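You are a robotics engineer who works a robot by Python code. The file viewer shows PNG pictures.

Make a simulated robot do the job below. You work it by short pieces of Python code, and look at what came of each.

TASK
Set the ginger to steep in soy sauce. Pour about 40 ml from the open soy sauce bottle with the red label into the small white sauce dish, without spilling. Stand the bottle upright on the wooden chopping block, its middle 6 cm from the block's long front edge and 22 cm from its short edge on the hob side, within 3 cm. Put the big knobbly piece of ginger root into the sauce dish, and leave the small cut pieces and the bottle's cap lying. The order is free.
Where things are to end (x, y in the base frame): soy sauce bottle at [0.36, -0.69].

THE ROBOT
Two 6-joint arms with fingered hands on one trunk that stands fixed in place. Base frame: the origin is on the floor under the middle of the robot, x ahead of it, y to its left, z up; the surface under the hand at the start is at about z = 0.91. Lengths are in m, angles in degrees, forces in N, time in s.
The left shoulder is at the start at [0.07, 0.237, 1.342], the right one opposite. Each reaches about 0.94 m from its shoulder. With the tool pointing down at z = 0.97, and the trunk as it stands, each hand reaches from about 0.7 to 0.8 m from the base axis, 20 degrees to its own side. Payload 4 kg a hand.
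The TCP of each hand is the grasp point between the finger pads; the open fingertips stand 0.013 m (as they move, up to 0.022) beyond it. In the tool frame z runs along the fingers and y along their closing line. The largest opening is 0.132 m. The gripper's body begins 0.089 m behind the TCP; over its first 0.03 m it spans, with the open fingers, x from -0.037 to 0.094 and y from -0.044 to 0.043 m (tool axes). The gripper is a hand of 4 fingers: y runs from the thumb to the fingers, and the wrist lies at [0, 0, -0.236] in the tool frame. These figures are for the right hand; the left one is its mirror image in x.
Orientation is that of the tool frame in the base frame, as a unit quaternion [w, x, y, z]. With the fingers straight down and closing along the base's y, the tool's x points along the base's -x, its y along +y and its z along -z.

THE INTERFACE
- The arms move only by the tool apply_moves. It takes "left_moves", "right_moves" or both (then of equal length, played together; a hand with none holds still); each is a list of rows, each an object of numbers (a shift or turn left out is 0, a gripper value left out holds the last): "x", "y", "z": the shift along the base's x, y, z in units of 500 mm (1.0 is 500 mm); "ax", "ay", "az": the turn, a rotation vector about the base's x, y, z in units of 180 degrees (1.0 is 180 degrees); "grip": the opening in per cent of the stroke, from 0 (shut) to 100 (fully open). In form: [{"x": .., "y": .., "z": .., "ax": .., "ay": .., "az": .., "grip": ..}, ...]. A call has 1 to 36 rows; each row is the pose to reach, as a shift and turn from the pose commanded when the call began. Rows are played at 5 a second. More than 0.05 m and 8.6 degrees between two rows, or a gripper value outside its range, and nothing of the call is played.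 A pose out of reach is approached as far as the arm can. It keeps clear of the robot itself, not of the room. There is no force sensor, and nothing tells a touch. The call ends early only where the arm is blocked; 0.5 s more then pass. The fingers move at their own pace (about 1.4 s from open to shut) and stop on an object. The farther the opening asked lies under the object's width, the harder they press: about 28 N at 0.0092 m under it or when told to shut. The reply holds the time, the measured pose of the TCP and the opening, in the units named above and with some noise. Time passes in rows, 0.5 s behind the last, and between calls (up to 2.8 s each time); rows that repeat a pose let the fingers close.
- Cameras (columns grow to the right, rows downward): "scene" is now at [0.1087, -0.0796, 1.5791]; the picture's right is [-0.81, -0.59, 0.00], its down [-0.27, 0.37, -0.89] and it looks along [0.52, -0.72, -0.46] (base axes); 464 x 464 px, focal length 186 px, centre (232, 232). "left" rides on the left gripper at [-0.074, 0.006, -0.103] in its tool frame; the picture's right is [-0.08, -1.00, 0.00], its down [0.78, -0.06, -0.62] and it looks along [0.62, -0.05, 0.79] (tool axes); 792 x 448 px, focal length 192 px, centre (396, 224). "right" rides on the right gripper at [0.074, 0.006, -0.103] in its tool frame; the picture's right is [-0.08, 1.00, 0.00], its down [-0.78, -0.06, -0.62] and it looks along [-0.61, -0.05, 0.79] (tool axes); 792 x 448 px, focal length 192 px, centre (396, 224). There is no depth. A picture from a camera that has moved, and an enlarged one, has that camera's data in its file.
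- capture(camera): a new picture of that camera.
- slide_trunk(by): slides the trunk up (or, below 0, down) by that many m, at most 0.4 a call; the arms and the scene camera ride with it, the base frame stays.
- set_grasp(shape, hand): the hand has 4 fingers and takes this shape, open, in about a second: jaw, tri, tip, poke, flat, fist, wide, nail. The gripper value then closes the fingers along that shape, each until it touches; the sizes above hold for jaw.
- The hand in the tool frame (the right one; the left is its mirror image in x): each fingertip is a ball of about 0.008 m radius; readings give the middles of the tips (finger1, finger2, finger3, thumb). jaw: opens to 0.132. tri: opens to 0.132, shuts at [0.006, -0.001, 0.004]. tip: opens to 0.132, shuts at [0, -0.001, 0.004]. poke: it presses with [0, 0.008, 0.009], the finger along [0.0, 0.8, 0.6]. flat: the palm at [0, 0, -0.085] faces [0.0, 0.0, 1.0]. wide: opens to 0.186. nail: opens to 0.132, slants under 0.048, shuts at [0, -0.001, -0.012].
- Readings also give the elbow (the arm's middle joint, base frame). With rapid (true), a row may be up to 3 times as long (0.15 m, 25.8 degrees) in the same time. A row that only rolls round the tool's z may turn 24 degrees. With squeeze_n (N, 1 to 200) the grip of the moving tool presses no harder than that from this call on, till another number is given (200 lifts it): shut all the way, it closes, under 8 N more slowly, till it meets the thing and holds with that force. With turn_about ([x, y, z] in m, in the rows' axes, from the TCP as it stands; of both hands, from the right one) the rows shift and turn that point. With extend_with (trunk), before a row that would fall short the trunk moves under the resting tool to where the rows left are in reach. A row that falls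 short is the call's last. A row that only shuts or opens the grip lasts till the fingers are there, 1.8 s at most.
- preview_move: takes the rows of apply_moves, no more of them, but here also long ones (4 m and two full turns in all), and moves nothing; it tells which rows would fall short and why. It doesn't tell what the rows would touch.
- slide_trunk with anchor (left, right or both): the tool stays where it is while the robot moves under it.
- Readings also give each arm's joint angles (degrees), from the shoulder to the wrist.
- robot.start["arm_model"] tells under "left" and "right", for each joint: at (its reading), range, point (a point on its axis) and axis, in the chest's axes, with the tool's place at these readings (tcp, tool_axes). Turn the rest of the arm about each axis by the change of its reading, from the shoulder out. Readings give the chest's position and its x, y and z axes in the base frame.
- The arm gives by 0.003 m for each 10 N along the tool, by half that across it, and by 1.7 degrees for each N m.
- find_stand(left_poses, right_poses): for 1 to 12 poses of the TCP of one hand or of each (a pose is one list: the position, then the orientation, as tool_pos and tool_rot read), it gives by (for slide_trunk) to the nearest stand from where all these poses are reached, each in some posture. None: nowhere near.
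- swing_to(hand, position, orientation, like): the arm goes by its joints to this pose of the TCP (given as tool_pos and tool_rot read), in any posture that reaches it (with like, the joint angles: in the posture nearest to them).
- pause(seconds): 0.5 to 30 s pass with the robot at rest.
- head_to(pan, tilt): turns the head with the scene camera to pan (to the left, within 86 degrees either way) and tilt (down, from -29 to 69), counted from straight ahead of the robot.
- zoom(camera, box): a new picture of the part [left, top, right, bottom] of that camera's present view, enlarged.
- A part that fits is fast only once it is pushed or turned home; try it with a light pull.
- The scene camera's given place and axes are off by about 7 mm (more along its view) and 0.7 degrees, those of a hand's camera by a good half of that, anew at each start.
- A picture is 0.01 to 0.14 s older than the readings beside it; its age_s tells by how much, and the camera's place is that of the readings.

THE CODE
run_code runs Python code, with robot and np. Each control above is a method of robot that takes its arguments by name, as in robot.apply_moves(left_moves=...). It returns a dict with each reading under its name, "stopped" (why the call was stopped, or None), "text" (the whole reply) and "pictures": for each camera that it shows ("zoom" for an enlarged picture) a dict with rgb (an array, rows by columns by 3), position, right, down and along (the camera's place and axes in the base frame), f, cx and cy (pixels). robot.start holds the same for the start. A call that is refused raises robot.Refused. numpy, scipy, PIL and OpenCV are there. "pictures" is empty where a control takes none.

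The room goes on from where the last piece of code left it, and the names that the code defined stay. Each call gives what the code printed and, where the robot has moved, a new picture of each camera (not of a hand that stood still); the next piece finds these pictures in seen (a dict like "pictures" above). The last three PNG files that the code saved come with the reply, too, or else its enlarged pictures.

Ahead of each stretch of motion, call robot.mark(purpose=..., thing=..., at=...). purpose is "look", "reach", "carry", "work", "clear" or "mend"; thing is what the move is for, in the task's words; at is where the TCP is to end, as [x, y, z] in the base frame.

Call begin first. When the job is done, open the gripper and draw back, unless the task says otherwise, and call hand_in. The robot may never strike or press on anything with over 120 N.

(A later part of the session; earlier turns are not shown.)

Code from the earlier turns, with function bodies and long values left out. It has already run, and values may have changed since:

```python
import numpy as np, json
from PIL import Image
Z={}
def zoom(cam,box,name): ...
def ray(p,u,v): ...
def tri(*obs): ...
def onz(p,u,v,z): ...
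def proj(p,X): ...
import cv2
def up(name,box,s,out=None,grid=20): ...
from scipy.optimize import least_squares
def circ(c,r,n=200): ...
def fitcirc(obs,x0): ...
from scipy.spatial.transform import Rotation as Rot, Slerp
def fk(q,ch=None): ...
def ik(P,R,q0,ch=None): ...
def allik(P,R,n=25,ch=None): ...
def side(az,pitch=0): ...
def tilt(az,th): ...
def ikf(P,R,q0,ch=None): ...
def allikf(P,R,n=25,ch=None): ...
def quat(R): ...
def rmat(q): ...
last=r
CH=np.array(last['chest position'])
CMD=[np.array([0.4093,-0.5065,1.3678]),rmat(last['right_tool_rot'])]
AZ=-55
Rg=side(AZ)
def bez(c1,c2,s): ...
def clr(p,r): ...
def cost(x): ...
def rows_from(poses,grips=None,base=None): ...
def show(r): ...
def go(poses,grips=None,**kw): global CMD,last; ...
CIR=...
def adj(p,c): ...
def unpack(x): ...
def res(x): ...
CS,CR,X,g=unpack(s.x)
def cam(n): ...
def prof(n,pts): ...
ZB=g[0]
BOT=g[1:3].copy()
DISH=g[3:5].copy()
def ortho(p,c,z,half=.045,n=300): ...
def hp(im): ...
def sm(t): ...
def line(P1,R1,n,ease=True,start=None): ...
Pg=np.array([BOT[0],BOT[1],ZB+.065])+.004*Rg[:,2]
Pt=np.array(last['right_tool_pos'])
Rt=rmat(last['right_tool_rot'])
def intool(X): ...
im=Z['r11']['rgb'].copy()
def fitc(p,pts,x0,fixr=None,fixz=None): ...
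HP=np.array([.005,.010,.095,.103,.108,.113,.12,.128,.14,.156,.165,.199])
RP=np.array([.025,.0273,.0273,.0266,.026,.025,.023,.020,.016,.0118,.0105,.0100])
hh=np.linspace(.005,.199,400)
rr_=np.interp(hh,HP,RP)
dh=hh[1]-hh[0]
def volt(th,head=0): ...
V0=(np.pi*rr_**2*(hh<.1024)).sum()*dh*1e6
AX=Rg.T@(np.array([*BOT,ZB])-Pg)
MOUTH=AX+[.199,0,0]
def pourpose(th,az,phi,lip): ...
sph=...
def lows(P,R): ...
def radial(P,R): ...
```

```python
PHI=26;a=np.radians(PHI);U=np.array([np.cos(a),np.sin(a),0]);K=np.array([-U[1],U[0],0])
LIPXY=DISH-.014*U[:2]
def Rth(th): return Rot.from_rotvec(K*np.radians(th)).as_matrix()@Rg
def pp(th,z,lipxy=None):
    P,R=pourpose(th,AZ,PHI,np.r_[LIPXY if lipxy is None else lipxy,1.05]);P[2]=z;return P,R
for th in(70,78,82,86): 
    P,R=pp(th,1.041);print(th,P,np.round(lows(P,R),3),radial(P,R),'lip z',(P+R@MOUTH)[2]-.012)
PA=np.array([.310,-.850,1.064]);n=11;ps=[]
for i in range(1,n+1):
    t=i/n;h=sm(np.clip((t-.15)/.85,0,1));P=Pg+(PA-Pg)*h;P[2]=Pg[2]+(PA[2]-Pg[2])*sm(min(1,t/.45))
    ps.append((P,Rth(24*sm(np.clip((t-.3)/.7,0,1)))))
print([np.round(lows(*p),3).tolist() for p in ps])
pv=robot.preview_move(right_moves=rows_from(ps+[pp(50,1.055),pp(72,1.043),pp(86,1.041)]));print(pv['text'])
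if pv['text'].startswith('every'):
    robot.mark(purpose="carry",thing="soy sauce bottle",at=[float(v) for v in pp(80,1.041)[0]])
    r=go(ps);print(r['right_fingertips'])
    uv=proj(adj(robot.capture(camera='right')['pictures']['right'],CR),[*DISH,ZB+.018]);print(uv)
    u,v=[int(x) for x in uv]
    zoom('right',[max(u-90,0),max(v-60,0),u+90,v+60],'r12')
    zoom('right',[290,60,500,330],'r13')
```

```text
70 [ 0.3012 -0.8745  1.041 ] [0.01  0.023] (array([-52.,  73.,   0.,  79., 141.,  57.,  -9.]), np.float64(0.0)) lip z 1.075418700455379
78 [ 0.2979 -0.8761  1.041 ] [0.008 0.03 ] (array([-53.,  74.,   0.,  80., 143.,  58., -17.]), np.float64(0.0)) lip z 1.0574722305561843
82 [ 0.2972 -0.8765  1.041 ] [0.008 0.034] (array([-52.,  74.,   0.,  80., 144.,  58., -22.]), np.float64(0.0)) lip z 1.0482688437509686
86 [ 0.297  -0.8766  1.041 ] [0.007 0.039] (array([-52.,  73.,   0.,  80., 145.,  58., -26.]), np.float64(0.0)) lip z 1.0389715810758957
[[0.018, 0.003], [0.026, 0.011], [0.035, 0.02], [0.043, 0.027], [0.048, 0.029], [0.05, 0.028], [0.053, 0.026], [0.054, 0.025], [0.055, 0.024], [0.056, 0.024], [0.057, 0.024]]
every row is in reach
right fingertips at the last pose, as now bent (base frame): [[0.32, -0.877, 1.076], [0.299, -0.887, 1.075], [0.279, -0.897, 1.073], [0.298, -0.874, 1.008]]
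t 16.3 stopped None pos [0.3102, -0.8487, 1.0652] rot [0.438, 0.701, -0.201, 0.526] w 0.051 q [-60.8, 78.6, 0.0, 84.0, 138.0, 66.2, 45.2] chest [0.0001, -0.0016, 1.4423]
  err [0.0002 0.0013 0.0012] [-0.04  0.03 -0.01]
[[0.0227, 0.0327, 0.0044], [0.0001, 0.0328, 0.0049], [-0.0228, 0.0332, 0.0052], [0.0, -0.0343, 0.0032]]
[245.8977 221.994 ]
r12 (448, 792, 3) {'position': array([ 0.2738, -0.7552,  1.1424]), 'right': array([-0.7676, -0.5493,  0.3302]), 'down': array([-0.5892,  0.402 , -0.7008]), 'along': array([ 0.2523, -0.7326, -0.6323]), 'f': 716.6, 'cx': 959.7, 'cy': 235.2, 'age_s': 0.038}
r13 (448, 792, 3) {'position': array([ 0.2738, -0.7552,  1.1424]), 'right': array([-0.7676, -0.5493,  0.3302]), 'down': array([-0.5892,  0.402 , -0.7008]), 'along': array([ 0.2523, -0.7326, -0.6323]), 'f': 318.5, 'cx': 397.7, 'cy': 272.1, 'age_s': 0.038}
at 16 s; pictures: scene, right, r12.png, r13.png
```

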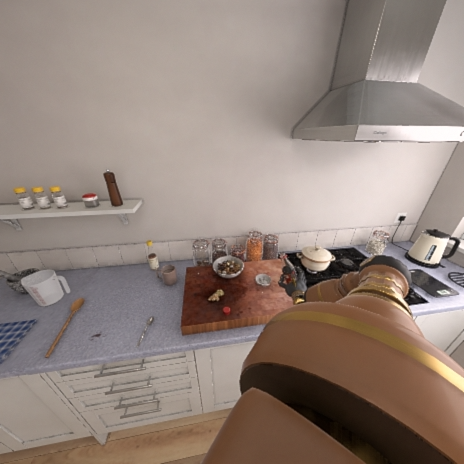

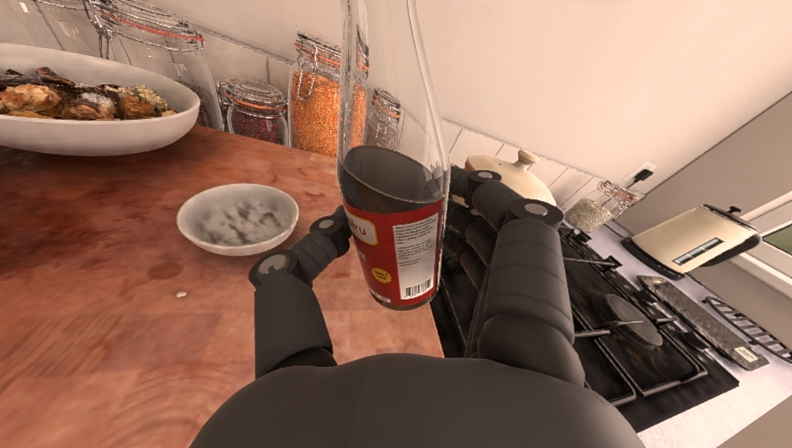

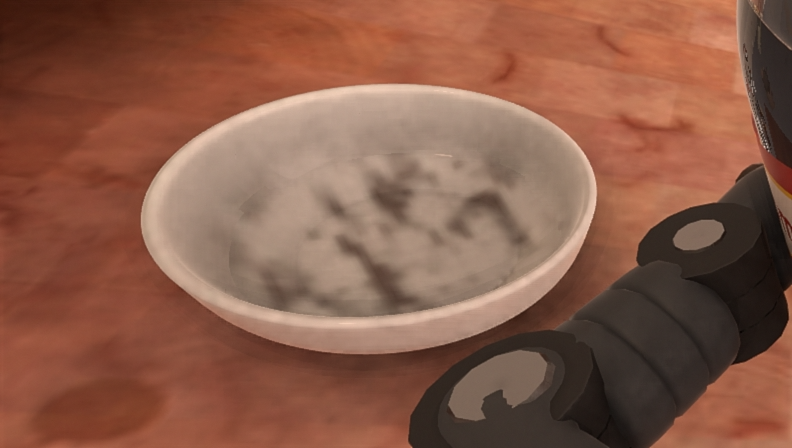

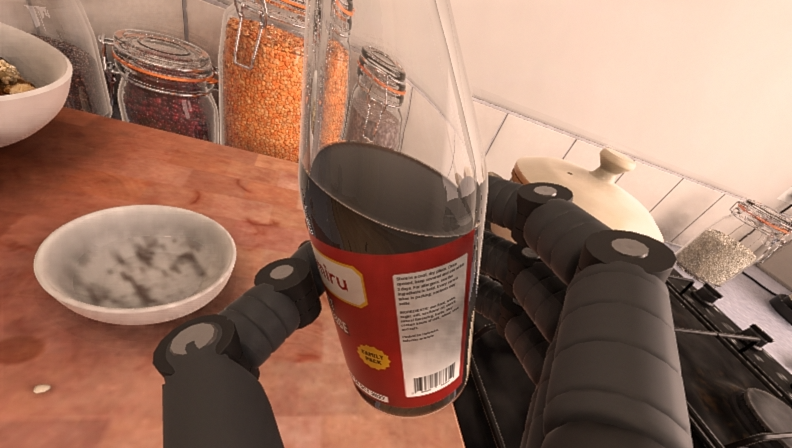

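```python
DB=[244,261,284,301]
zoom('scene',DB,'s7')
zoom('right',[170,175,310,265],'r14')
im=Z['r14']['rgb'].astype(np.float32).mean(2)
d=cv2.GaussianBlur(im,(0,0),.8)-cv2.GaussianBlur(im,(0,0),4)
Image.fromarray(cv2.resize(np.clip(128+d*22,0,255).astype(np.uint8),None,fx=1.6,fy=1.6,interpolation=cv2.INTER_CUBIC)).save('o.png')
print(tri((cam('r12'),370,207),(cam('r5'),425,337),(cam('r2'),393,230)))
rimpts=[(141,218),(160,168),(220,122),(300,94),(400,83),(500,98),(570,134),(597,185)]
for z in(.996,.998,1.0,1.002,1.004): print(z,fitc(cam('r12'),rimpts,[*DISH,z,.041],fixz=z))
```

```text
s7 (464, 464, 3) {'position': array([ 0.1091, -0.0807,  1.6795]), 'right': array([-0.8069, -0.5906,  0.    ]), 'down': array([-0.2727,  0.3726, -0.887 ]), 'along': array([ 0.5239, -0.7158, -0.4617]), 'f': 2162.2, 'cx': -139.2, 'cy': -336.4, 'age_s': 0.023}
r14 (448, 792, 3) {'position': array([ 0.2738, -0.7552,  1.1424]), 'right': array([-0.7676, -0.5493,  0.3302]), 'down': array([-0.5892,  0.402 , -0.7008]), 'along': array([ 0.2523, -0.7326, -0.6323]), 'f': 955.5, 'cx': 1172.5, 'cy': 243.9, 'age_s': 0.038}
(array([ 0.4247, -0.804 ,  1.003 ]), [0.0034, 0.0017, 0.0017])
0.996 (array([ 0.4318, -0.8113,  0.9959,  0.0433]), np.float64(0.0003567545594327648))
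0.998 (array([ 0.4297, -0.8105,  0.9927,  0.0427]), np.float64(0.0003519287103786184))
1.0 (array([ 0.4276, -0.8097,  0.9976,  0.0421]), np.float64(0.0003470976876770865))
1.002 (array([ 0.4254, -0.809 ,  1.0013,  0.0415]), np.float64(0.0003422683039896804))
1.004 (array([ 0.4233, -0.8082,  1.0037,  0.0409]), np.float64(0.0003374391388880696))
at 16 s; pictures: s7.png, r14.png, o.png
```

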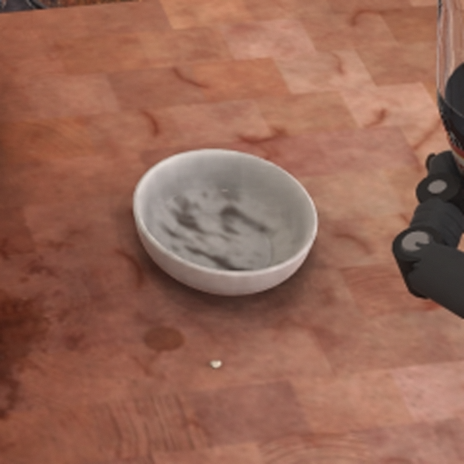

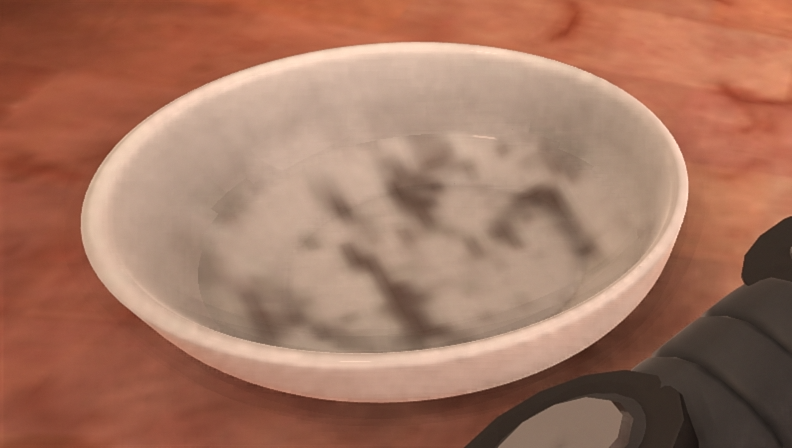

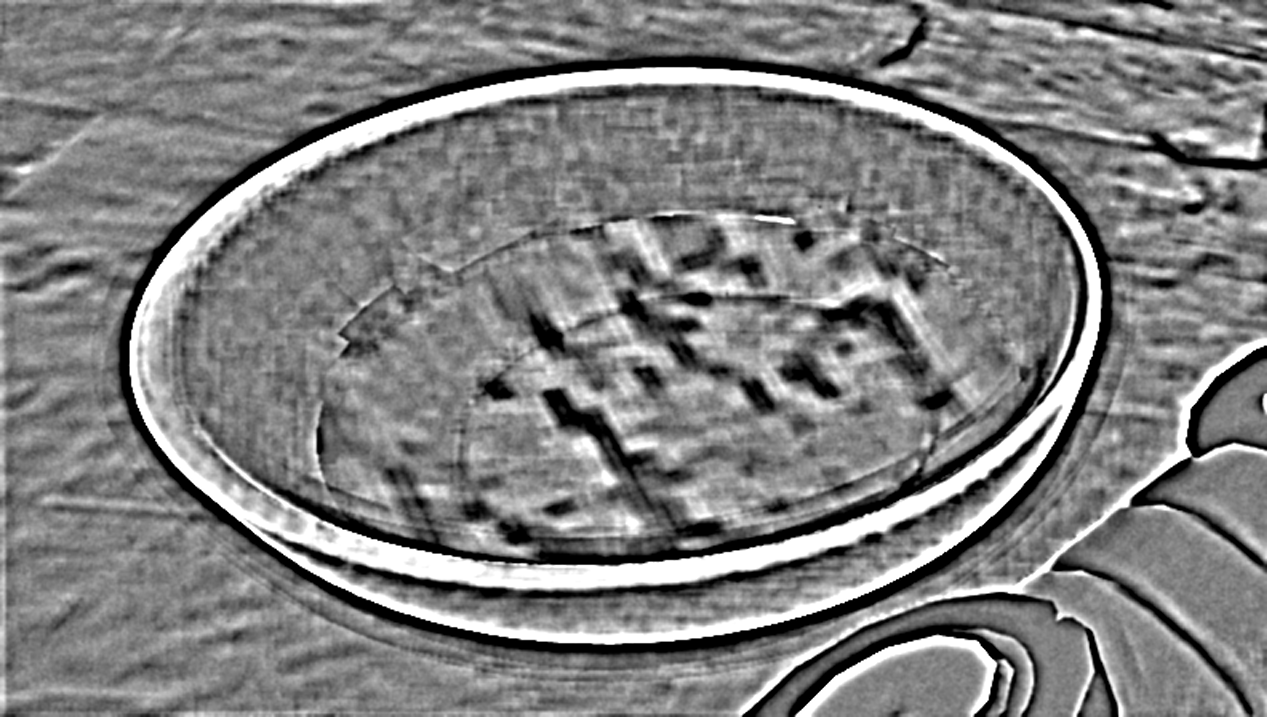

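```python
c14=cam('r14')
rim14=[(81,222),(100,166),(170,102),(280,60),(420,41),(560,61),(650,106),(689,185)]
s7pts=[(133,208),(145,176),(175,154),(215,148),(260,157),(298,180),(318,215)]
for z in(.997,.999,1.001): print(z,fitc(c14,rim14,[*DISH,z,.041],fixz=z),fitc(cam('s7'),s7pts,[*DISH,z,.041],fixz=z))
ZR=.9995
D14=fitc(c14,rim14,[*DISH,ZR,.041],fixz=ZR)[0];print(D14)
def fitaxis(p,pts,c,x0):
    s=least_squares(lambda x:[np.linalg.norm(onz(p,u,v,x[0])[:2]-c[:2])-x[1] for u,v in pts],x0);return s.x,np.abs(s.fun).max()
print('ring2',fitaxis(c14,np.array([(320,450),(370,305),(450,268),(540,235),(660,214),(790,219),(900,240),(945,265)])/1.6,D14,[.98,.03]))
print('ring1',fitaxis(c14,np.array([(460,460),(475,395),(560,332),(640,302),(720,296),(820,303),(935,430),(920,475)])/1.6,D14,[.975,.02]))
print('inner rim',fitaxis(c14,np.array([(180,350),(670,92),(1075,290),(620,562),(330,520),(900,505),(330,175)])/1.6,D14,[.999,.039]))
# outer wall: bounds from the silhouette
for z in np.arange(.970,1.0,.004):
    print(round(z,3),round(min(np.linalg.norm(onz(c14,u,v,z)[:2]-D14[:2]) for u,v in[(385,402),(250,384),(520,383),(620,324),(170,340),(670,255)]),4))
# floor height from the marks, seen from two sides
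for z in np.arange(.970,.982,.001):
    o=[]
    A,rr,Xg,Yg=ortho(c14,D14,z);m=(rr<.017)&(Xg>-.008)
    for b in('s7','r2','r5'):
        pts={'s7':s7pts,'r2':CIR['dish']['r2'][:4]+CIR['dish']['r2'][8:],'r5':CIR['dish']['r5'][:2]+CIR['dish']['r5'][6:]}[b]
        Db=fitc(cam(b),pts,[*DISH,ZR,.041],fixz=ZR)[0]
        o.append(float(np.corrcoef(hp(A)[m],hp(ortho(cam(b),Db,z)[0])[m])[0,1].round(2)))
    print(round(z,3),o)
```

```text
0.997 (array([ 0.4307, -0.811 ,  0.997 ,  0.0429]), np.float64(0.0004944811580403288)) (array([ 0.4303, -0.8125,  0.9864,  0.0421]), np.float64(0.0009532887607163892))
0.999 (array([ 0.4286, -0.8102,  0.999 ,  0.0423]), np.float64(0.00048776427735006816)) (array([ 0.4294, -0.8104,  1.004 ,  0.042 ]), np.float64(0.0009504934777801455))
1.001 (array([ 0.4265, -0.8094,  1.001 ,  0.0417]), np.float64(0.00048102491004831105)) (array([ 0.4284, -0.8083, -3.0687,  0.0419]), np.float64(0.000947696309520539))
[ 0.428  -0.81    1.0007  0.0422]
ring2 (array([0.983 , 0.0337]), np.float64(0.002009601702153953))
ring1 (array([0.9775, 0.0233]), np.float64(0.0004423112604069329))
inner rim (array([0.9982, 0.0387]), np.float64(0.0007031823232920842))
0.97 0.0274
0.974 0.0301
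0.978 0.0329
0.982 0.0358
0.986 0.0384
0.99 0.0396
0.994 0.0408
0.998 0.0423
0.97 [-0.36, -0.48, -0.38]
0.971 [-0.27, -0.49, -0.36]
0.972 [-0.12, -0.46, -0.3]
0.973 [0.11, -0.38, -0.21]
0.974 [0.38, -0.24, -0.09]
0.975 [0.66, -0.04, 0.05]
0.976 [0.87, 0.19, 0.2]
0.977 [0.94, 0.44, 0.34]
0.978 [0.83, 0.66, 0.46]
0.979 [0.56, 0.8, 0.55]
0.98 [0.23, 0.83, 0.58]
0.981 [-0.09, 0.77, 0.56]
0.982 [-0.33, 0.63, 0.51]
at 16 s; pictures: none, as the robot has not moved
```

```python
DISH=np.array([.4285,-.810]);LIPXY=DISH-.014*U[:2]
ZP=np.array([.9768,.9772,.9778,.9795,.982,.986,.990,.994,.998,1.0]);RD=np.array([.002,.02,.0235,.028,.0317,.0348,.0365,.0378,.0388,.0395])
zz=np.linspace(ZP[0],ZP[-1],500);VV=np.cumsum(np.pi*np.interp(zz,ZP,RD)**2)*(zz[1]-zz[0])*1e6
print([(v,round(float(np.interp(v,VV,zz)),4)) for v in(10,20,30,40,50,80)])
n=13;P1,_=pp(74,1.042);ps=[]
for i in range(1,n+1):
    t=sm(i/n);P=PA+(P1-PA)*np.array([sm(min(1,i/n*1.3)),sm(min(1,i/n*1.3)),t]);ps.append((P,Rth(24+50*t)))
print([np.round(lows(*p),3).tolist() for p in ps]);print([radial(*p)[0][[0,1,4]].tolist() for p in ps])
robot.mark(purpose="work",thing="soy sauce bottle",at=[float(v) for v in P1])
r=go(ps);print(r['right_fingertips'])
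zoom('scene',[244,252,304,312],'s8');zoom('scene',DB,'s9')
Pt=np.array(last['right_tool_pos']);Rt=rmat(last['right_tool_rot'])
im=Z['s9']['rgb'].copy();c=cam('s9')
t=np.linspace(0,2*np.pi,40)
M=Pt+(MOUTH+.013*np.stack([0*t,np.cos(t),np.sin(t)],1))@Rt.T
for E in(M,circ([*DISH,ZR],.042),circ([*DISH,.9896],.0364)): cv2.polylines(im,[np.round(proj(c,E)).astype(np.int32)],True,(0,255,0),1)
Image.fromarray(im).save('o.png')
```

```text
[(10, 0.9814), (20, 0.9845), (30, 0.9871), (40, 0.9896), (50, 0.992), (80, 0.9985)]
[[0.056, 0.024], [0.056, 0.023], [0.051, 0.022], [0.046, 0.021], [0.04, 0.02], [0.034, 0.02], [0.029, 0.02], [0.023, 0.021], [0.019, 0.023], [0.015, 0.024], [0.012, 0.026], [0.011, 0.027], [0.01, 0.027]]
[[-60.0, 78.0, 137.0], [-60.0, 78.0, 138.0], [-60.0, 78.0, 138.0], [-59.0, 78.0, 138.0], [-59.0, 78.0, 139.0], [-58.0, 77.0, 139.0], [-58.0, 77.0, 140.0], [-56.0, 76.0, 140.0], [-55.0, 75.0, 141.0], [-54.0, 75.0, 141.0], [-53.0, 74.0, 142.0], [-53.0, 74.0, 142.0], [-53.0, 74.0, 142.0]]
t 19.3 stopped None pos [0.2981, -0.8788, 1.0424] rot [0.602, 0.754, 0.08, 0.248] w 0.0505 q [-52.7, 73.7, 0.0, 79.2, 142.2, 57.4, -12.0] chest [-0.0001, -0.0007, 1.443]
  err [-0.001  -0.0013  0.0004] [ 0.11 -0.1  -0.08]
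[[0.0227, 0.0327, 0.0044], [0.0001, 0.0328, 0.0049], [-0.0228, 0.0332, 0.0052], [0.0002, -0.035, 0.0033]]
s8 (464, 464, 3) {'position': array([ 0.1089, -0.0808,  1.6795]), 'right': array([-0.807 , -0.5906, -0.0002]), 'down': array([-0.2726,  0.3727, -0.887 ]), 'along': array([ 0.524 , -0.7157, -0.4617]), 'f': 1441.5, 'cx': -92.8, 'cy': -154.7, 'age_s': 0.029}
s9 (464, 464, 3) {'position': array([ 0.1091, -0.0807,  1.6795]), 'right': array([-0.8069, -0.5906,  0.    ]), 'down': array([-0.2727,  0.3726, -0.887 ]), 'along': array([ 0.5239, -0.7158, -0.4617]), 'f': 2162.2, 'cx': -139.2, 'cy': -336.4, 'age_s': 0.041}
at 20 s; pictures: scene, right, s8.png, s9.png, o.png
```

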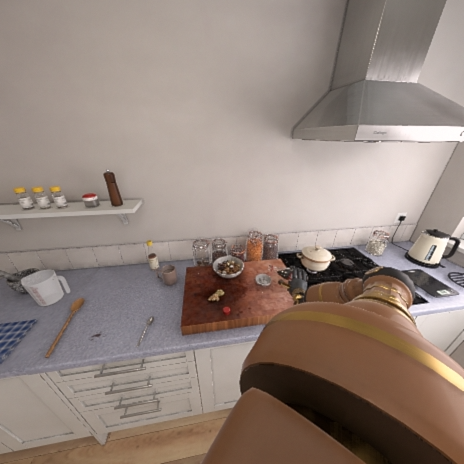

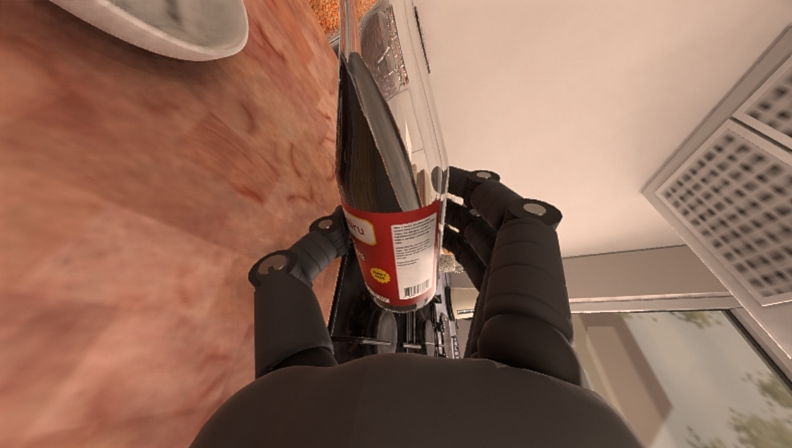

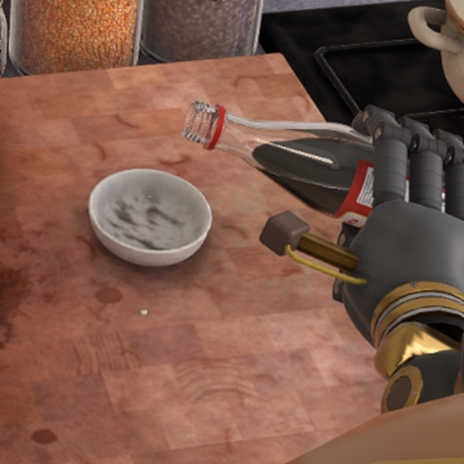

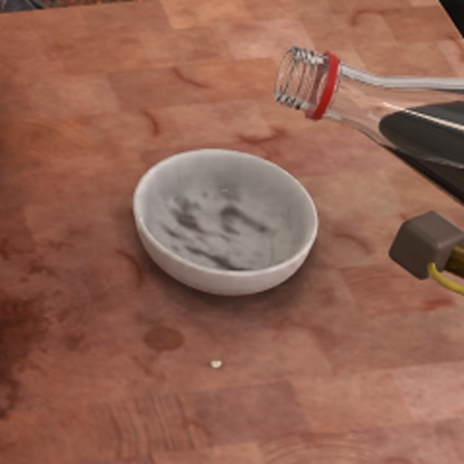

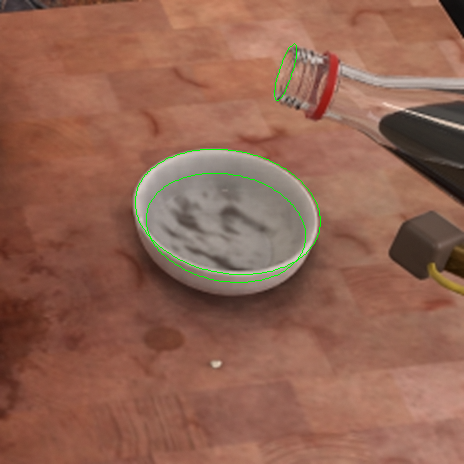

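```python
from scipy.optimize import brentq
from scipy.ndimage import map_coordinates
c9=cam('s9');ref=Z['s9']['rgb'].astype(float)
sat=(ref[...,0]-ref[...,2])/ref.sum(2)
def samp(im,uv): return map_coordinates(im,[uv[...,1]-.5,uv[...,0]-.5],order=1)
E=[]
for a in np.radians(np.arange(-156,25,6)):
    rs=np.linspace(.038,.048,101);uv=proj(c9,np.stack([DISH[0]+rs*np.cos(a),DISH[1]+rs*np.sin(a),ZR+0*rs],1))
    v=samp(sat,uv);thr=(v[:10].mean()+v[-10:].mean())/2;E.append(uv[np.argmax(v>thr)])
D9,er=fitc(c9,E,[*DISH,ZR,.042],fixz=ZR);print(D9,er)
SC=D9[3]/.0422
AZS=np.radians(np.arange(-80,6,5))
ZS=np.r_[np.linspace(.9768,.9778,8),np.linspace(.978,.997,96)]
UV=np.array([proj(c9,np.stack([D9[0]+SC*np.interp(ZS,ZP,RD)*np.cos(a),D9[1]+SC*np.interp(ZS,ZP,RD)*np.sin(a),ZS],1)) for a in AZS])
REF=samp(ref.mean(2),UV)
def level(p):
    im=p['rgb'].astype(float).mean(2);cur=samp(im,UV);q=cur/REF
    q=q/np.median(q[:,-6:]);zs=[]
    for row in q:
        i=np.nonzero(row<.68)[0]
        zs.append(ZS[i.max()] if len(i) else 0)
    z=float(np.median(zs));return (float(np.interp(z,zz,VV)) if z>0 else 0.),z,float(q[:,:8].min())
print(level(Z['s9']),level(Z['s7']))
hd=brentq(lambda h:volt(74,h)-V0,-.03,0);t=np.radians(74)
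d=((.199-hh)*np.cos(t)-.010*np.sin(t)+hd)/np.sin(t);print('head',hd,'front h',hh[d>-rr_].max())
# predicted waterline
ok=np.abs(d)<rr_;w=np.sqrt(rr_[ok]**2-d[ok]**2)
upv=np.array([0,0,1.])-Rt[2,0]*Rt[:,0];upv/=np.linalg.norm(upv);sv=np.cross(Rt[:,0],upv)
ax=Pt+Rt@AX+hh[ok][:,None]*Rt[:,0]+d[ok][:,None]*upv
W=np.r_[ax+w[:,None]*sv,(ax-w[:,None]*sv)[::-1]]
zoom('scene',[270,258,298,286],'s10');Z['rfull2']=seen['right']
im=Z['s10']['rgb'].copy();cv2.polylines(im,[np.round(proj(cam('s10'),W)).astype(np.int32)],True,(0,255,0),1);Image.fromarray(im).save('o.png')
zoom('right',[300,0,480,230],'r15')
im=Z['r15']['rgb'].copy();cv2.polylines(im,[np.round(proj(cam('r15'),W)).astype(np.int32)],True,(0,255,0),1);Image.fromarray(im).save('o2.png')
```

```text
[ 0.4292 -0.8097  1.0008  0.0419] 0.00036406766651256306
(0.0, 0.0, 1.0) (0.0, 0.0, 0.9336883647072439)
head -0.012572604504956144 front h 0.1581578947368421
s10 (464, 464, 3) {'position': array([ 0.1089, -0.0808,  1.6795]), 'right': array([-0.807 , -0.5906, -0.0001]), 'down': array([-0.2726,  0.3727, -0.887 ]), 'along': array([ 0.5239, -0.7157, -0.4617]), 'f': 2982.4, 'cx': -600.0, 'cy': -408.0, 'age_s': 0.046}
r15 (448, 792, 3) {'position': array([ 0.3133, -0.7589,  1.0837]), 'right': array([-0.2471, -0.2934,  0.9235]), 'down': array([-0.9569,  0.2239, -0.185 ]), 'along': array([-0.1525, -0.9294, -0.3361]), 'f': 373.9, 'cx': 407.7, 'cy': 436.3, 'age_s': 0.027}
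at 20 s; pictures: o.png, r15.png, o2.png
```

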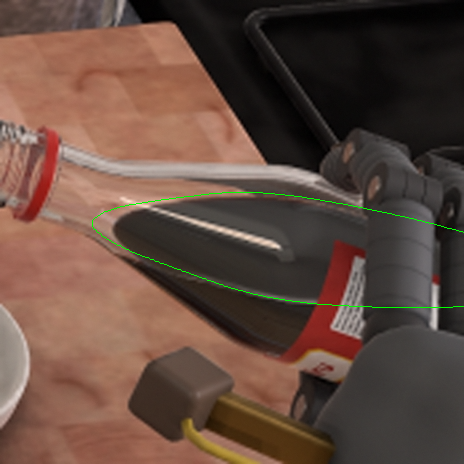

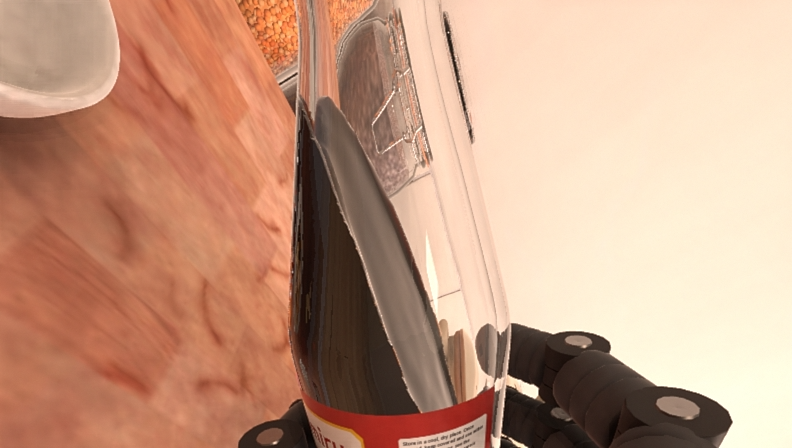

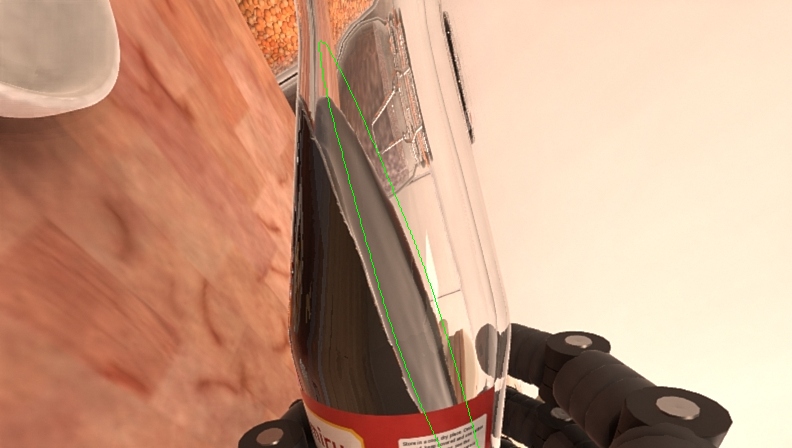

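```python
import time
def qgo(poses,grips=None,**kw):
    global CMD,last
    r=robot.apply_moves(right_moves=rows_from(poses,grips),**kw)
    CMD=[np.array(poses[-1][0],float),np.array(poses[-1][1])];last=r;return r
ZT=1.042
robot.mark(purpose="work",thing="soy sauce bottle",at=[float(v) for v in pp(83,ZT)[0]])
frames=[];log=[];th=80.0;thd=None
try:
    r=qgo([pp(x,ZT) for x in(75.2,77,78.6,79.6,80)])
    for it in range(30):
        zr=robot.zoom(camera='scene',box=DB);p=zr['pictures']['zoom'];frames.append(p['rgb'])
        V,z,qm=level(p);t=zr.get('time',r['time'])
        rate=0 if not log else max(0,(V-log[-1][2])/max(t-log[-1][0],.3))
        log.append((t,th,V,z,qm,rate))
        if thd is None and (V>0 or qm<.6): thd=th
        if V+rate*.75>=38.5 or r['stopped']: break
        if thd is None: step=.7
        else: step=.5 if rate<3 else (.3 if rate<6 else 0)
        if V>30 and rate>2: step=min(step,.15)
        if th+step>(85.1 if thd is None else min(thd+4,87.5)): break
        th+=step
        r=qgo([pp(th,ZT)]) if step>0 else robot.pause(seconds=.5)
finally:
    r=go([pp(x,ZT) for x in(th-3.5,(th-3.5+74)/2-.5,74)])
for l in log: print(np.round(l,4))
p=zoom('scene',DB,'s11');print(level(p))
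fr=[f[40:310,110:380] for f in frames];fr+=[np.zeros_like(fr[0])]*(-len(fr)%5)
Image.fromarray(np.vstack([np.hstack(fr[i:i+5]) for i in range(0,len(fr),5)])).save('o.png')
zoom('right',[300,0,480,230],'r16')
```

```text
t 30.1 stopped None pos [0.2991, -0.8788, 1.0439] rot [0.604, 0.753, 0.081, 0.246] w 0.0504 q [-53.1, 74.1, 0.0, 79.4, 142.5, 57.8, -12.1] chest [-0.0002, -0.0007, 1.4431]
  err [ 0.     -0.0013  0.0019] [-0.18  0.09 -0.17]
[21.4    80.      0.      0.      0.9794  0.    ]
[22.2    80.7     0.      0.      0.9699  0.    ]
[22.7    81.4     0.      0.      0.9772  0.    ]
[23.4    82.1     0.      0.      0.9761  0.    ]
[24.     82.8     0.      0.      0.8621  0.    ]
[24.5    83.5     0.      0.      0.5239  0.    ]
[25.     84.      0.6532  0.9775  0.1321  1.3064]
[25.6    84.5     4.4419  0.9794  0.1065  6.3145]
[26.2    84.5     8.6916  0.981   0.11    7.0828]
[26.8    84.5    14.9485  0.983   0.1103 10.4282]
[27.4    84.5    18.3451  0.984   0.0806  5.661 ]
[28.     84.8    23.0035  0.9853  0.1117  7.7639]
[28.6    84.8    24.4932  0.9857  0.1125  2.4829]
[29.     85.3    29.4816  0.987   0.0871 12.4708]
s11 (464, 464, 3) {'position': array([ 0.1089, -0.0807,  1.6796]), 'right': array([-0.807 , -0.5906, -0.0001]), 'down': array([-0.2726,  0.3726, -0.887 ]), 'along': array([ 0.5239, -0.7158, -0.4617]), 'f': 2162.2, 'cx': -139.2, 'cy': -336.4, 'age_s': 0.019}
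(29.481554506981567, 0.987, 0.13742999367093975)
r16 (448, 792, 3) {'position': array([ 0.3149, -0.7573,  1.0846]), 'right': array([-0.2415, -0.2888,  0.9265]), 'down': array([-0.9581,  0.2222, -0.1805]), 'along': array([-0.1537, -0.9313, -0.3303]), 'f': 373.9, 'cx': 407.7, 'cy': 436.3, 'age_s': 0.031}
at 31 s; pictures: scene, s11.png, o.png, r16.png
```

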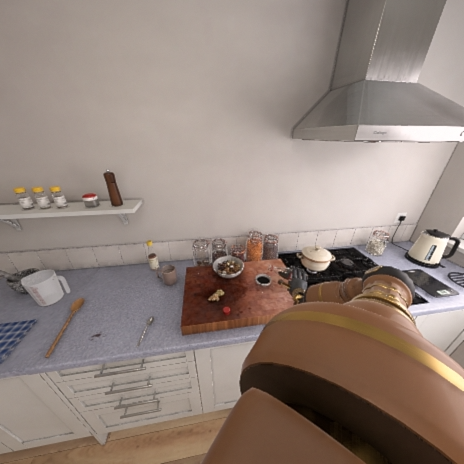

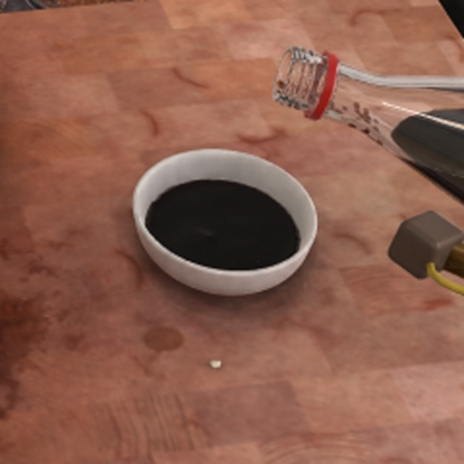

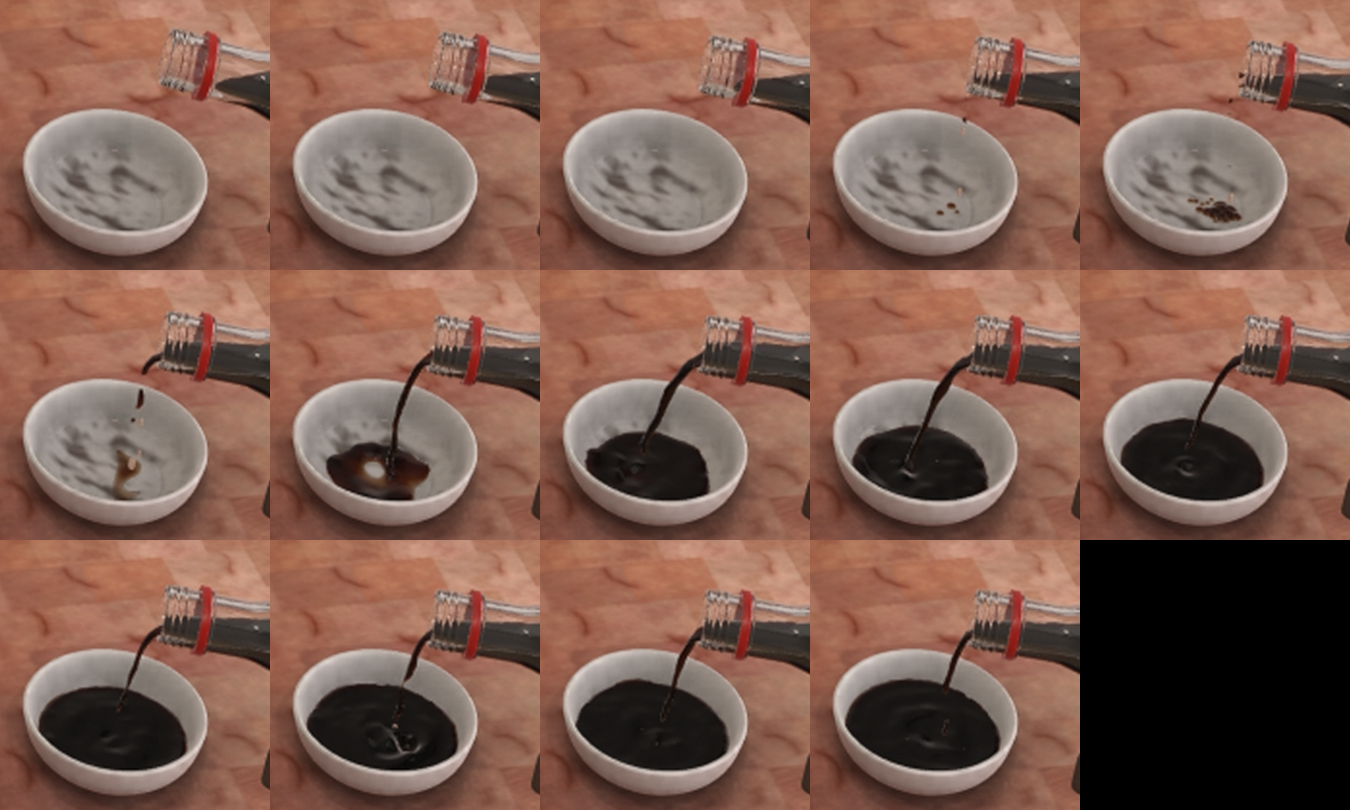

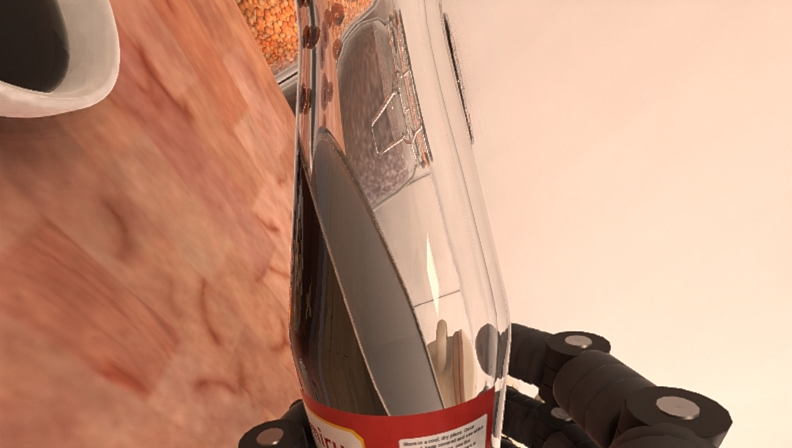

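```python
# both pictures in the tool frame of the first one
cA=cam('r15');cB=dict(cA);cB['rgb']=Z['r16']['rgb']
WA=[(316,128),(340,205),(375,300),(405,375),(425,410),(335,103),(380,178),(420,270),(455,390)]
WB=[(312,175),(335,255),(365,360),(385,413),(335,137),(375,210),(410,300),(443,410)]
def wres(pts,zl,oy,oz,dr):
    o=[]
    for u,v in pts:
        q=Rt.T@(onz(cA,u,v,zl)-Pt)-AX-[0,oy,oz];o.append(np.hypot(q[1],q[2])-np.interp(q[0],HP,RP)-dr)
    return o
z0=(Pt+Rt@MOUTH)[2]-.0096
s=least_squares(lambda x:wres(WA,x[0],*x[2:])+wres(WB,x[1],*x[2:])+[(x[2]+.0022)*.5,x[3]*.2,x[4]*.3],[z0-.015,z0-.02,-.002,0,0],x_scale=.001)
print(s.x,np.round(s.fun*1000,1))
zl=(Pt+Rt@(MOUTH+[0,s.x[2],s.x[3]]))[2]-.0096
vA,vB=volt(74,s.x[0]-zl),volt(74,s.x[1]-zl);print(vA,vB,vA-vB)
print([(th,round(volt(th),1)) for th in(81.5,82,83,84,85,85.5,86,86.5)])
# level in the dish from the hand camera and free circle fit in the scene picture
im=Z['s11']['rgb'].astype(float).mean(2);E=[]
for a in np.radians(np.arange(-160,30,8)):
    rs=np.linspace(.02,.042,221);uv=proj(c9,np.stack([D9[0]+rs*np.cos(a),D9[1]+rs*np.sin(a),.987+0*rs],1))
    v=samp(im,uv);E.append(uv[np.argmax(v>80)])
print(fitaxis(c9,E,D9,[.987,.035]))
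```

```text
[ 1.0604  1.0557 -0.005  -0.0161 -0.0039] [ 2.8  2.9  0.4 -1.4 -3.6 -6.2  1.1  3.6 -0.6 -0.8 -0.9  1.   2.   1.2  4.  -0.7 -5.3 -1.4 -3.2 -1.2]
251.2310465185735 226.93038816754802 24.300658351025476
[(81.5, np.float64(211.4)), (82, np.float64(203.8)), (83, np.float64(188.2)), (84, np.float64(172.2)), (85, np.float64(155.9)), (85.5, np.float64(147.8)), (86, np.float64(139.6)), (86.5, np.float64(131.4))]
(array([0.9865, 0.0354]), np.float64(0.0006016995799706451))
at 31 s; pictures: none, as the robot has not moved
```

```python
def hit(p,u,v,near,oy=-.0022):
    o,d=ray(p,u,v);ts=np.linspace(.04,.2,3201);Xw=o+ts[:,None]*d
    q=(Xw-Pt)@Rt-AX-[0,oy,0];ins=np.nonzero(np.hypot(q[:,1],q[:,2])<np.interp(q[:,0],HP,RP))[0]
    if not len(ins): return np.nan,np.nan
    i=ins[0] if near else ins[-1];return Xw[i,2],q[i,0]
zl=(Pt+Rt@(MOUTH+[0,-.0022,0]))[2]-.0096
for W_,nn_ in((WA,5),(WB,4)):
    H=np.array([hit(cA,u,v,i<nn_) for i,(u,v) in enumerate(W_)]);print(H.T)
    a,b=np.nanmean(H[1:nn_,0]),np.nanmean(H[nn_+1:,0]);print(a,b,volt(74,a-zl),volt(74,b-zl))
```

```text
[[1.0542 1.055  1.0564 1.057  1.0581 1.0542 1.056  1.0565 1.0551]
 [0.1456 0.1338 0.1178 0.102  0.0925 0.1501 0.1355 0.1105 0.0681]]
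1.0566279658967934 1.055874679509043 230.74532785809302 226.69659942874227
[[1.0499 1.0508 1.0499 1.0492 1.0512 1.0514 1.0498 1.0474]
 [0.1386 0.1256 0.1058 0.0926 0.1444 0.1283 0.1008 0.0574]]
1.049976143882625 1.0495419773132413 192.28335751416114 189.59633854509158
at 31 s; pictures: none, as the robot has not moved
```

```python
zoom('right',[40,0,260,100],'r17')
zoom('scene',[252,270,276,294],'s12')
zoom('right',[330,100,460,220],'r18')
```

```text
r17 (448, 792, 3) {'position': array([ 0.3149, -0.7573,  1.0846]), 'right': array([-0.2415, -0.2888,  0.9265]), 'down': array([-0.9581,  0.2222, -0.1805]), 'along': array([-0.1537, -0.9313, -0.3303]), 'f': 691.0, 'cx': 1281.6, 'cy': 806.4, 'age_s': 0.031}
s12 (464, 464, 3) {'position': array([ 0.109 , -0.0807,  1.6795]), 'right': array([-0.807 , -0.5906,  0.    ]), 'down': array([-0.2727,  0.3726, -0.887 ]), 'along': array([ 0.5239, -0.7158, -0.4617]), 'f': 2982.4, 'cx': -280.0, 'cy': -568.0, 'age_s': 0.016}
r18 (448, 792, 3) {'position': array([ 0.3149, -0.7573,  1.0846]), 'right': array([-0.2415, -0.2888,  0.9265]), 'down': array([-0.9581,  0.2222, -0.1805]), 'along': array([-0.1537, -0.9313, -0.3303]), 'f': 716.6, 'cx': 399.7, 'cy': 462.9, 'age_s': 0.031}
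at 31 s; pictures: r17.png, s12.png, r18.png
```

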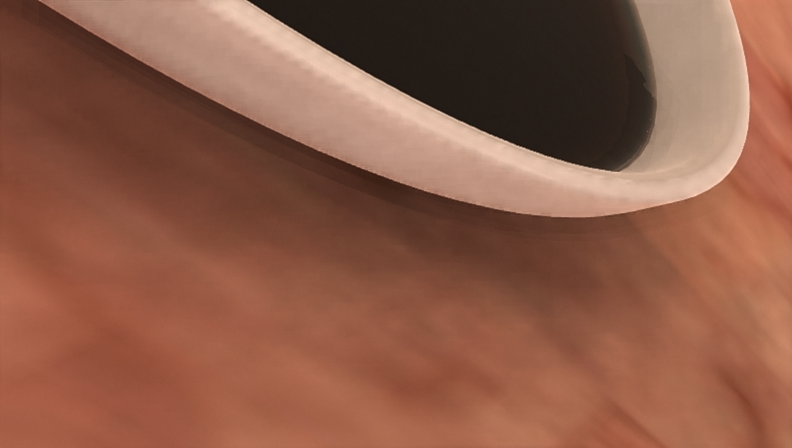

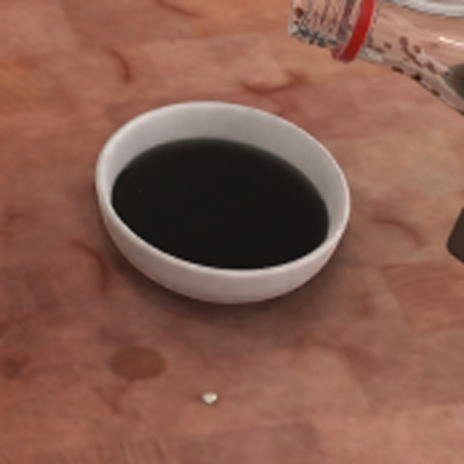

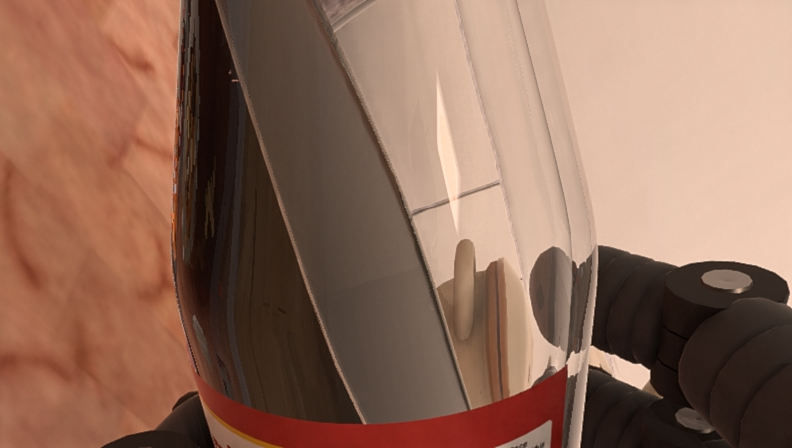

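```python
p=zoom('scene',DB,'s13');print(level(p))
zoom('right',[300,0,480,230],'r19')
def edges(n):
    im=Z[n]['rgb'].astype(float).mean(2);return im
ims=[cv2.resize(Z[n]['rgb'][80:440,280:480],None,fx=2.2,fy=2.2,interpolation=cv2.INTER_CUBIC) for n in('r15','r16','r19')]
Image.fromarray(np.hstack(ims)).save('o.png')
for n in('r15','r19'):
    im=edges(n)
    for v in(220,260,300,340,380):
        row=cv2.GaussianBlur(im,(0,0),.7)[v];gr=np.gradient(row)
        print(n,v,[(i,int(gr[i])) for i in range(310,470) if gr[i]>4 and gr[i]==gr[i-3:i+4].max()])
c17=cam('r17')
for u,v in[(632,5),(648,50),(656,100),(650,140),(632,165)]:
    o=[(z,np.linalg.norm(onz(c17,u,v,z)[:2]-DISH)-np.interp(z,ZP,RD)) for z in np.arange(.98,.995,.0001)]
    print(min(o,key=lambda a:abs(a[1])))
print([round(np.linalg.norm(onz(c17,u,v,ZR)[:2]-DISH),4) for u,v in[(731,5),(745,50),(750,105),(743,150),(720,185)]])
```

```text
s13 (464, 464, 3) {'position': array([ 0.109 , -0.0807,  1.6795]), 'right': array([-0.807 , -0.5906,  0.    ]), 'down': array([-0.2727,  0.3726, -0.887 ]), 'along': array([ 0.5239, -0.7158, -0.4617]), 'f': 2162.2, 'cx': -139.2, 'cy': -336.4, 'age_s': 0.016}
(35.43845851805638, 0.9884999999999999, 0.13948688495574904)
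r19 (448, 792, 3) {'position': array([ 0.3149, -0.7573,  1.0846]), 'right': array([-0.2415, -0.2888,  0.9265]), 'down': array([-0.9581,  0.2222, -0.1805]), 'along': array([-0.1537, -0.9313, -0.3303]), 'f': 373.9, 'cx': 407.7, 'cy': 436.3, 'age_s': 0.031}
r15 220 [(314, 4), (344, 35), (399, 40), (446, 6)]
r15 260 [(314, 4), (322, 6), (361, 45), (414, 48), (426, 14), (457, 5)]
r15 300 [(312, 5), (320, 7), (374, 47), (429, 35), (433, 28), (467, 5)]
r15 340 [(318, 5), (388, 38), (426, 5), (441, 28), (463, 31)]
r15 380 [(403, 48), (426, 5), (439, 10), (450, 28), (457, 5), (465, 21)]
r19 220 [(318, 27), (376, 16), (446, 6)]
r19 260 [(318, 4), (323, 6), (331, 21), (393, 29), (426, 18)]
r19 300 [(314, 4), (321, 7), (343, 29), (410, 33), (433, 33), (466, 4)]
r19 340 [(318, 5), (357, 30), (424, 39), (438, 7), (462, 27), (468, 6)]
r19 380 [(313, 4), (320, 4), (371, 34), (435, 26), (463, 24)]
(np.float64(0.9869999999999992), np.float64(-5.646999598576952e-05))
(np.float64(0.9868999999999992), np.float64(2.3564243329811385e-05))
(np.float64(0.9865999999999993), np.float64(8.865563200934068e-06))
(np.float64(0.9860999999999993), np.float64(-3.383444369604166e-05))
(np.float64(0.9853999999999994), np.float64(3.8726368043091874e-05))
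[np.float64(0.0395), np.float64(0.0397), np.float64(0.0394), np.float64(0.0395), np.float64(0.04)]
at 31 s; pictures: s13.png, r19.png, o.png
```

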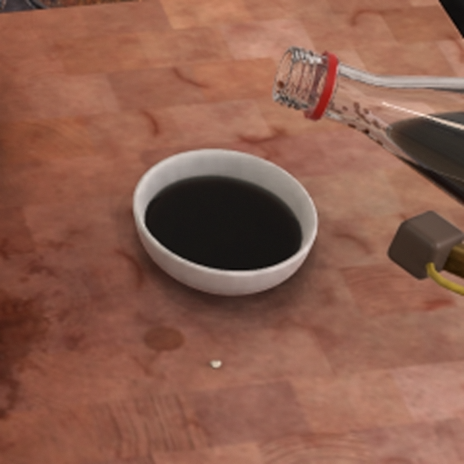

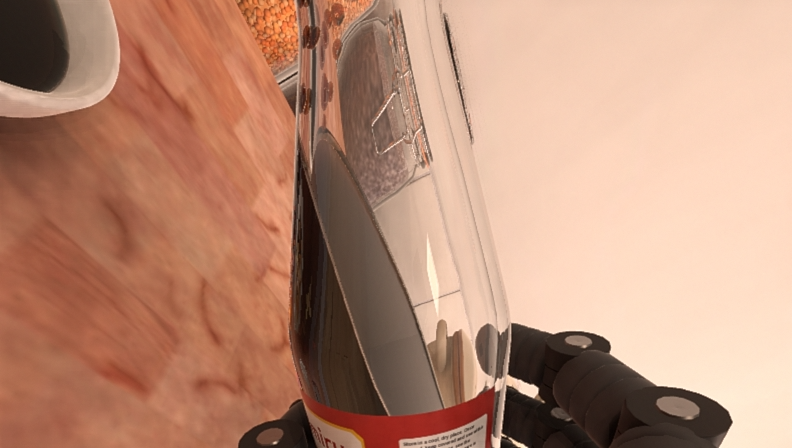

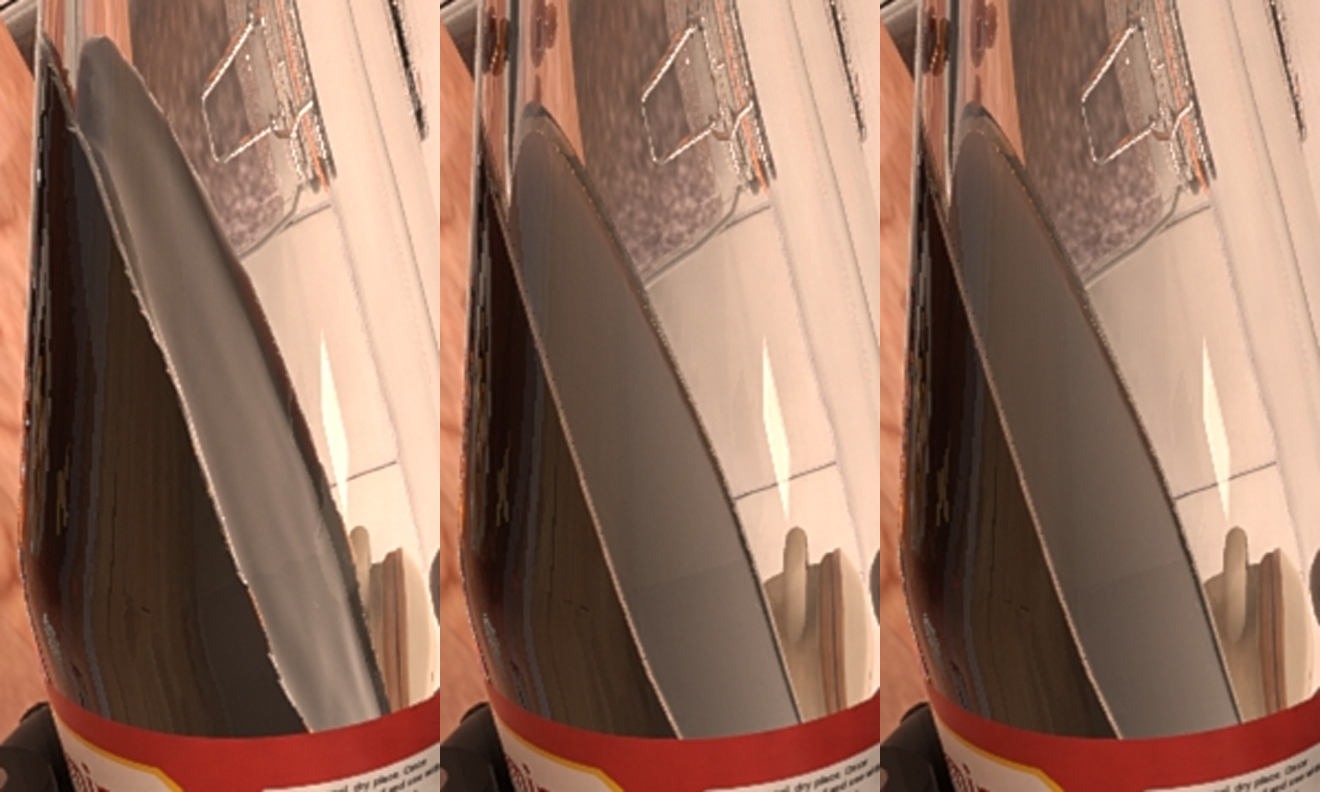

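```python
def stream(f):
    a=f.astype(float).mean(2)[128:172,205:275];b=ref.mean(2)[128:172,205:275]
    w=np.clip((1-a/b-.12)/.7,0,1).sum(1);return float((w**2).mean())
Sg=np.array([stream(f) for f in frames]);T_=np.array([l[0] for l in log])
print(np.c_[T_,[l[1] for l in log],Sg.round(1)]);tot=np.trapezoid(Sg,T_)+Sg[-1]*.4;KQ=35/tot;print(KQ,(Sg*KQ).round(1),stream(Z['s13']['rgb']))
```

```text
[[ 21.4  80.    0. ]
 [ 22.2  80.7   0. ]
 [ 22.7  81.4   0. ]
 [ 23.4  82.1   0.7]
 [ 24.   82.8   0.2]
 [ 24.5  83.5  25. ]
 [ 25.   84.   57.2]
 [ 25.6  84.5 118.2]
 [ 26.2  84.5 118.2]
 [ 26.8  84.5  56.9]
 [ 27.4  84.5  40.8]
 [ 28.   84.8  39.9]
 [ 28.6  84.8  51.2]
 [ 29.   85.3  34.5]]
0.11101049362506951 [ 0.   0.   0.   0.1  0.   2.8  6.3 13.1 13.1  6.3  4.5  4.4  5.7  3.8] 0.0
at 31 s; pictures: none, as the robot has not moved
```

```python
robot.mark(purpose="work",thing="soy sauce bottle",at=[float(v) for v in pp(85,ZT)[0]])
frames2=[];log2=[];th=85.2;acc=0;Qp=0;tp=None
try:
    r=qgo([pp(x,ZT) for x in(75.5,78.5,81.5,83.6,84.7,85.2)])
    for it in range(10):
        zr=robot.zoom(camera='scene',box=DB);p=zr['pictures']['zoom'];frames2.append(p['rgb'])
        V,z,qm=level(p);t=zr.get('time',r['time']);Qs=stream(p['rgb'])*KQ
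        acc+=(Qs+Qp)/2*(.3 if tp is None else t-tp);Qp=Qs;tp=t
        log2.append((t,th,V,Qs,acc))
        if acc+Qs*.6>=4.2 or r['stopped'] or V>40: break
        step=.4 if Qs<.7 else (.2 if Qs<2.5 else 0)
        if th+step>87: break
        th+=step
        r=qgo([pp(th,ZT)]) if step>0 else robot.pause(seconds=.5)
finally:
    r=go([pp(x,ZT) for x in(th-3.5,(th-3.5+74)/2-.5,74)])
for l in log2: print(np.round(l,2))
p=zoom('scene',DB,'s14');print(level(p))
fr=[f[40:310,110:380] for f in frames2];fr+=[np.zeros_like(fr[0])]*(-len(fr)%5)
Image.fromarray(np.vstack([np.hstack(fr[i:i+5]) for i in range(0,len(fr),5)])).save('o.png')
```

```text
t 33.5 stopped None pos [0.2988, -0.8778, 1.0437] rot [0.604, 0.753, 0.081, 0.247] w 0.0504 q [-52.6, 73.5, 0.0, 79.1, 142.0, 57.5, -12.3] chest [0.0, -0.0006, 1.443]
  err [-0.0003 -0.0003  0.0017] [-0.17  0.01 -0.11]
[32.3  85.2  42.45  4.4   0.66]
s14 (464, 464, 3) {'position': array([ 0.109 , -0.0806,  1.6795]), 'right': array([-0.807 , -0.5906,  0.    ]), 'down': array([-0.2727,  0.3726, -0.887 ]), 'along': array([ 0.5239, -0.7158, -0.4617]), 'f': 2162.2, 'cx': -139.2, 'cy': -336.4, 'age_s': 0.03}
(44.984486374687634, 0.9908, 0.1412057224301305)
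at 34 s; pictures: scene, s14.png, o.png
```

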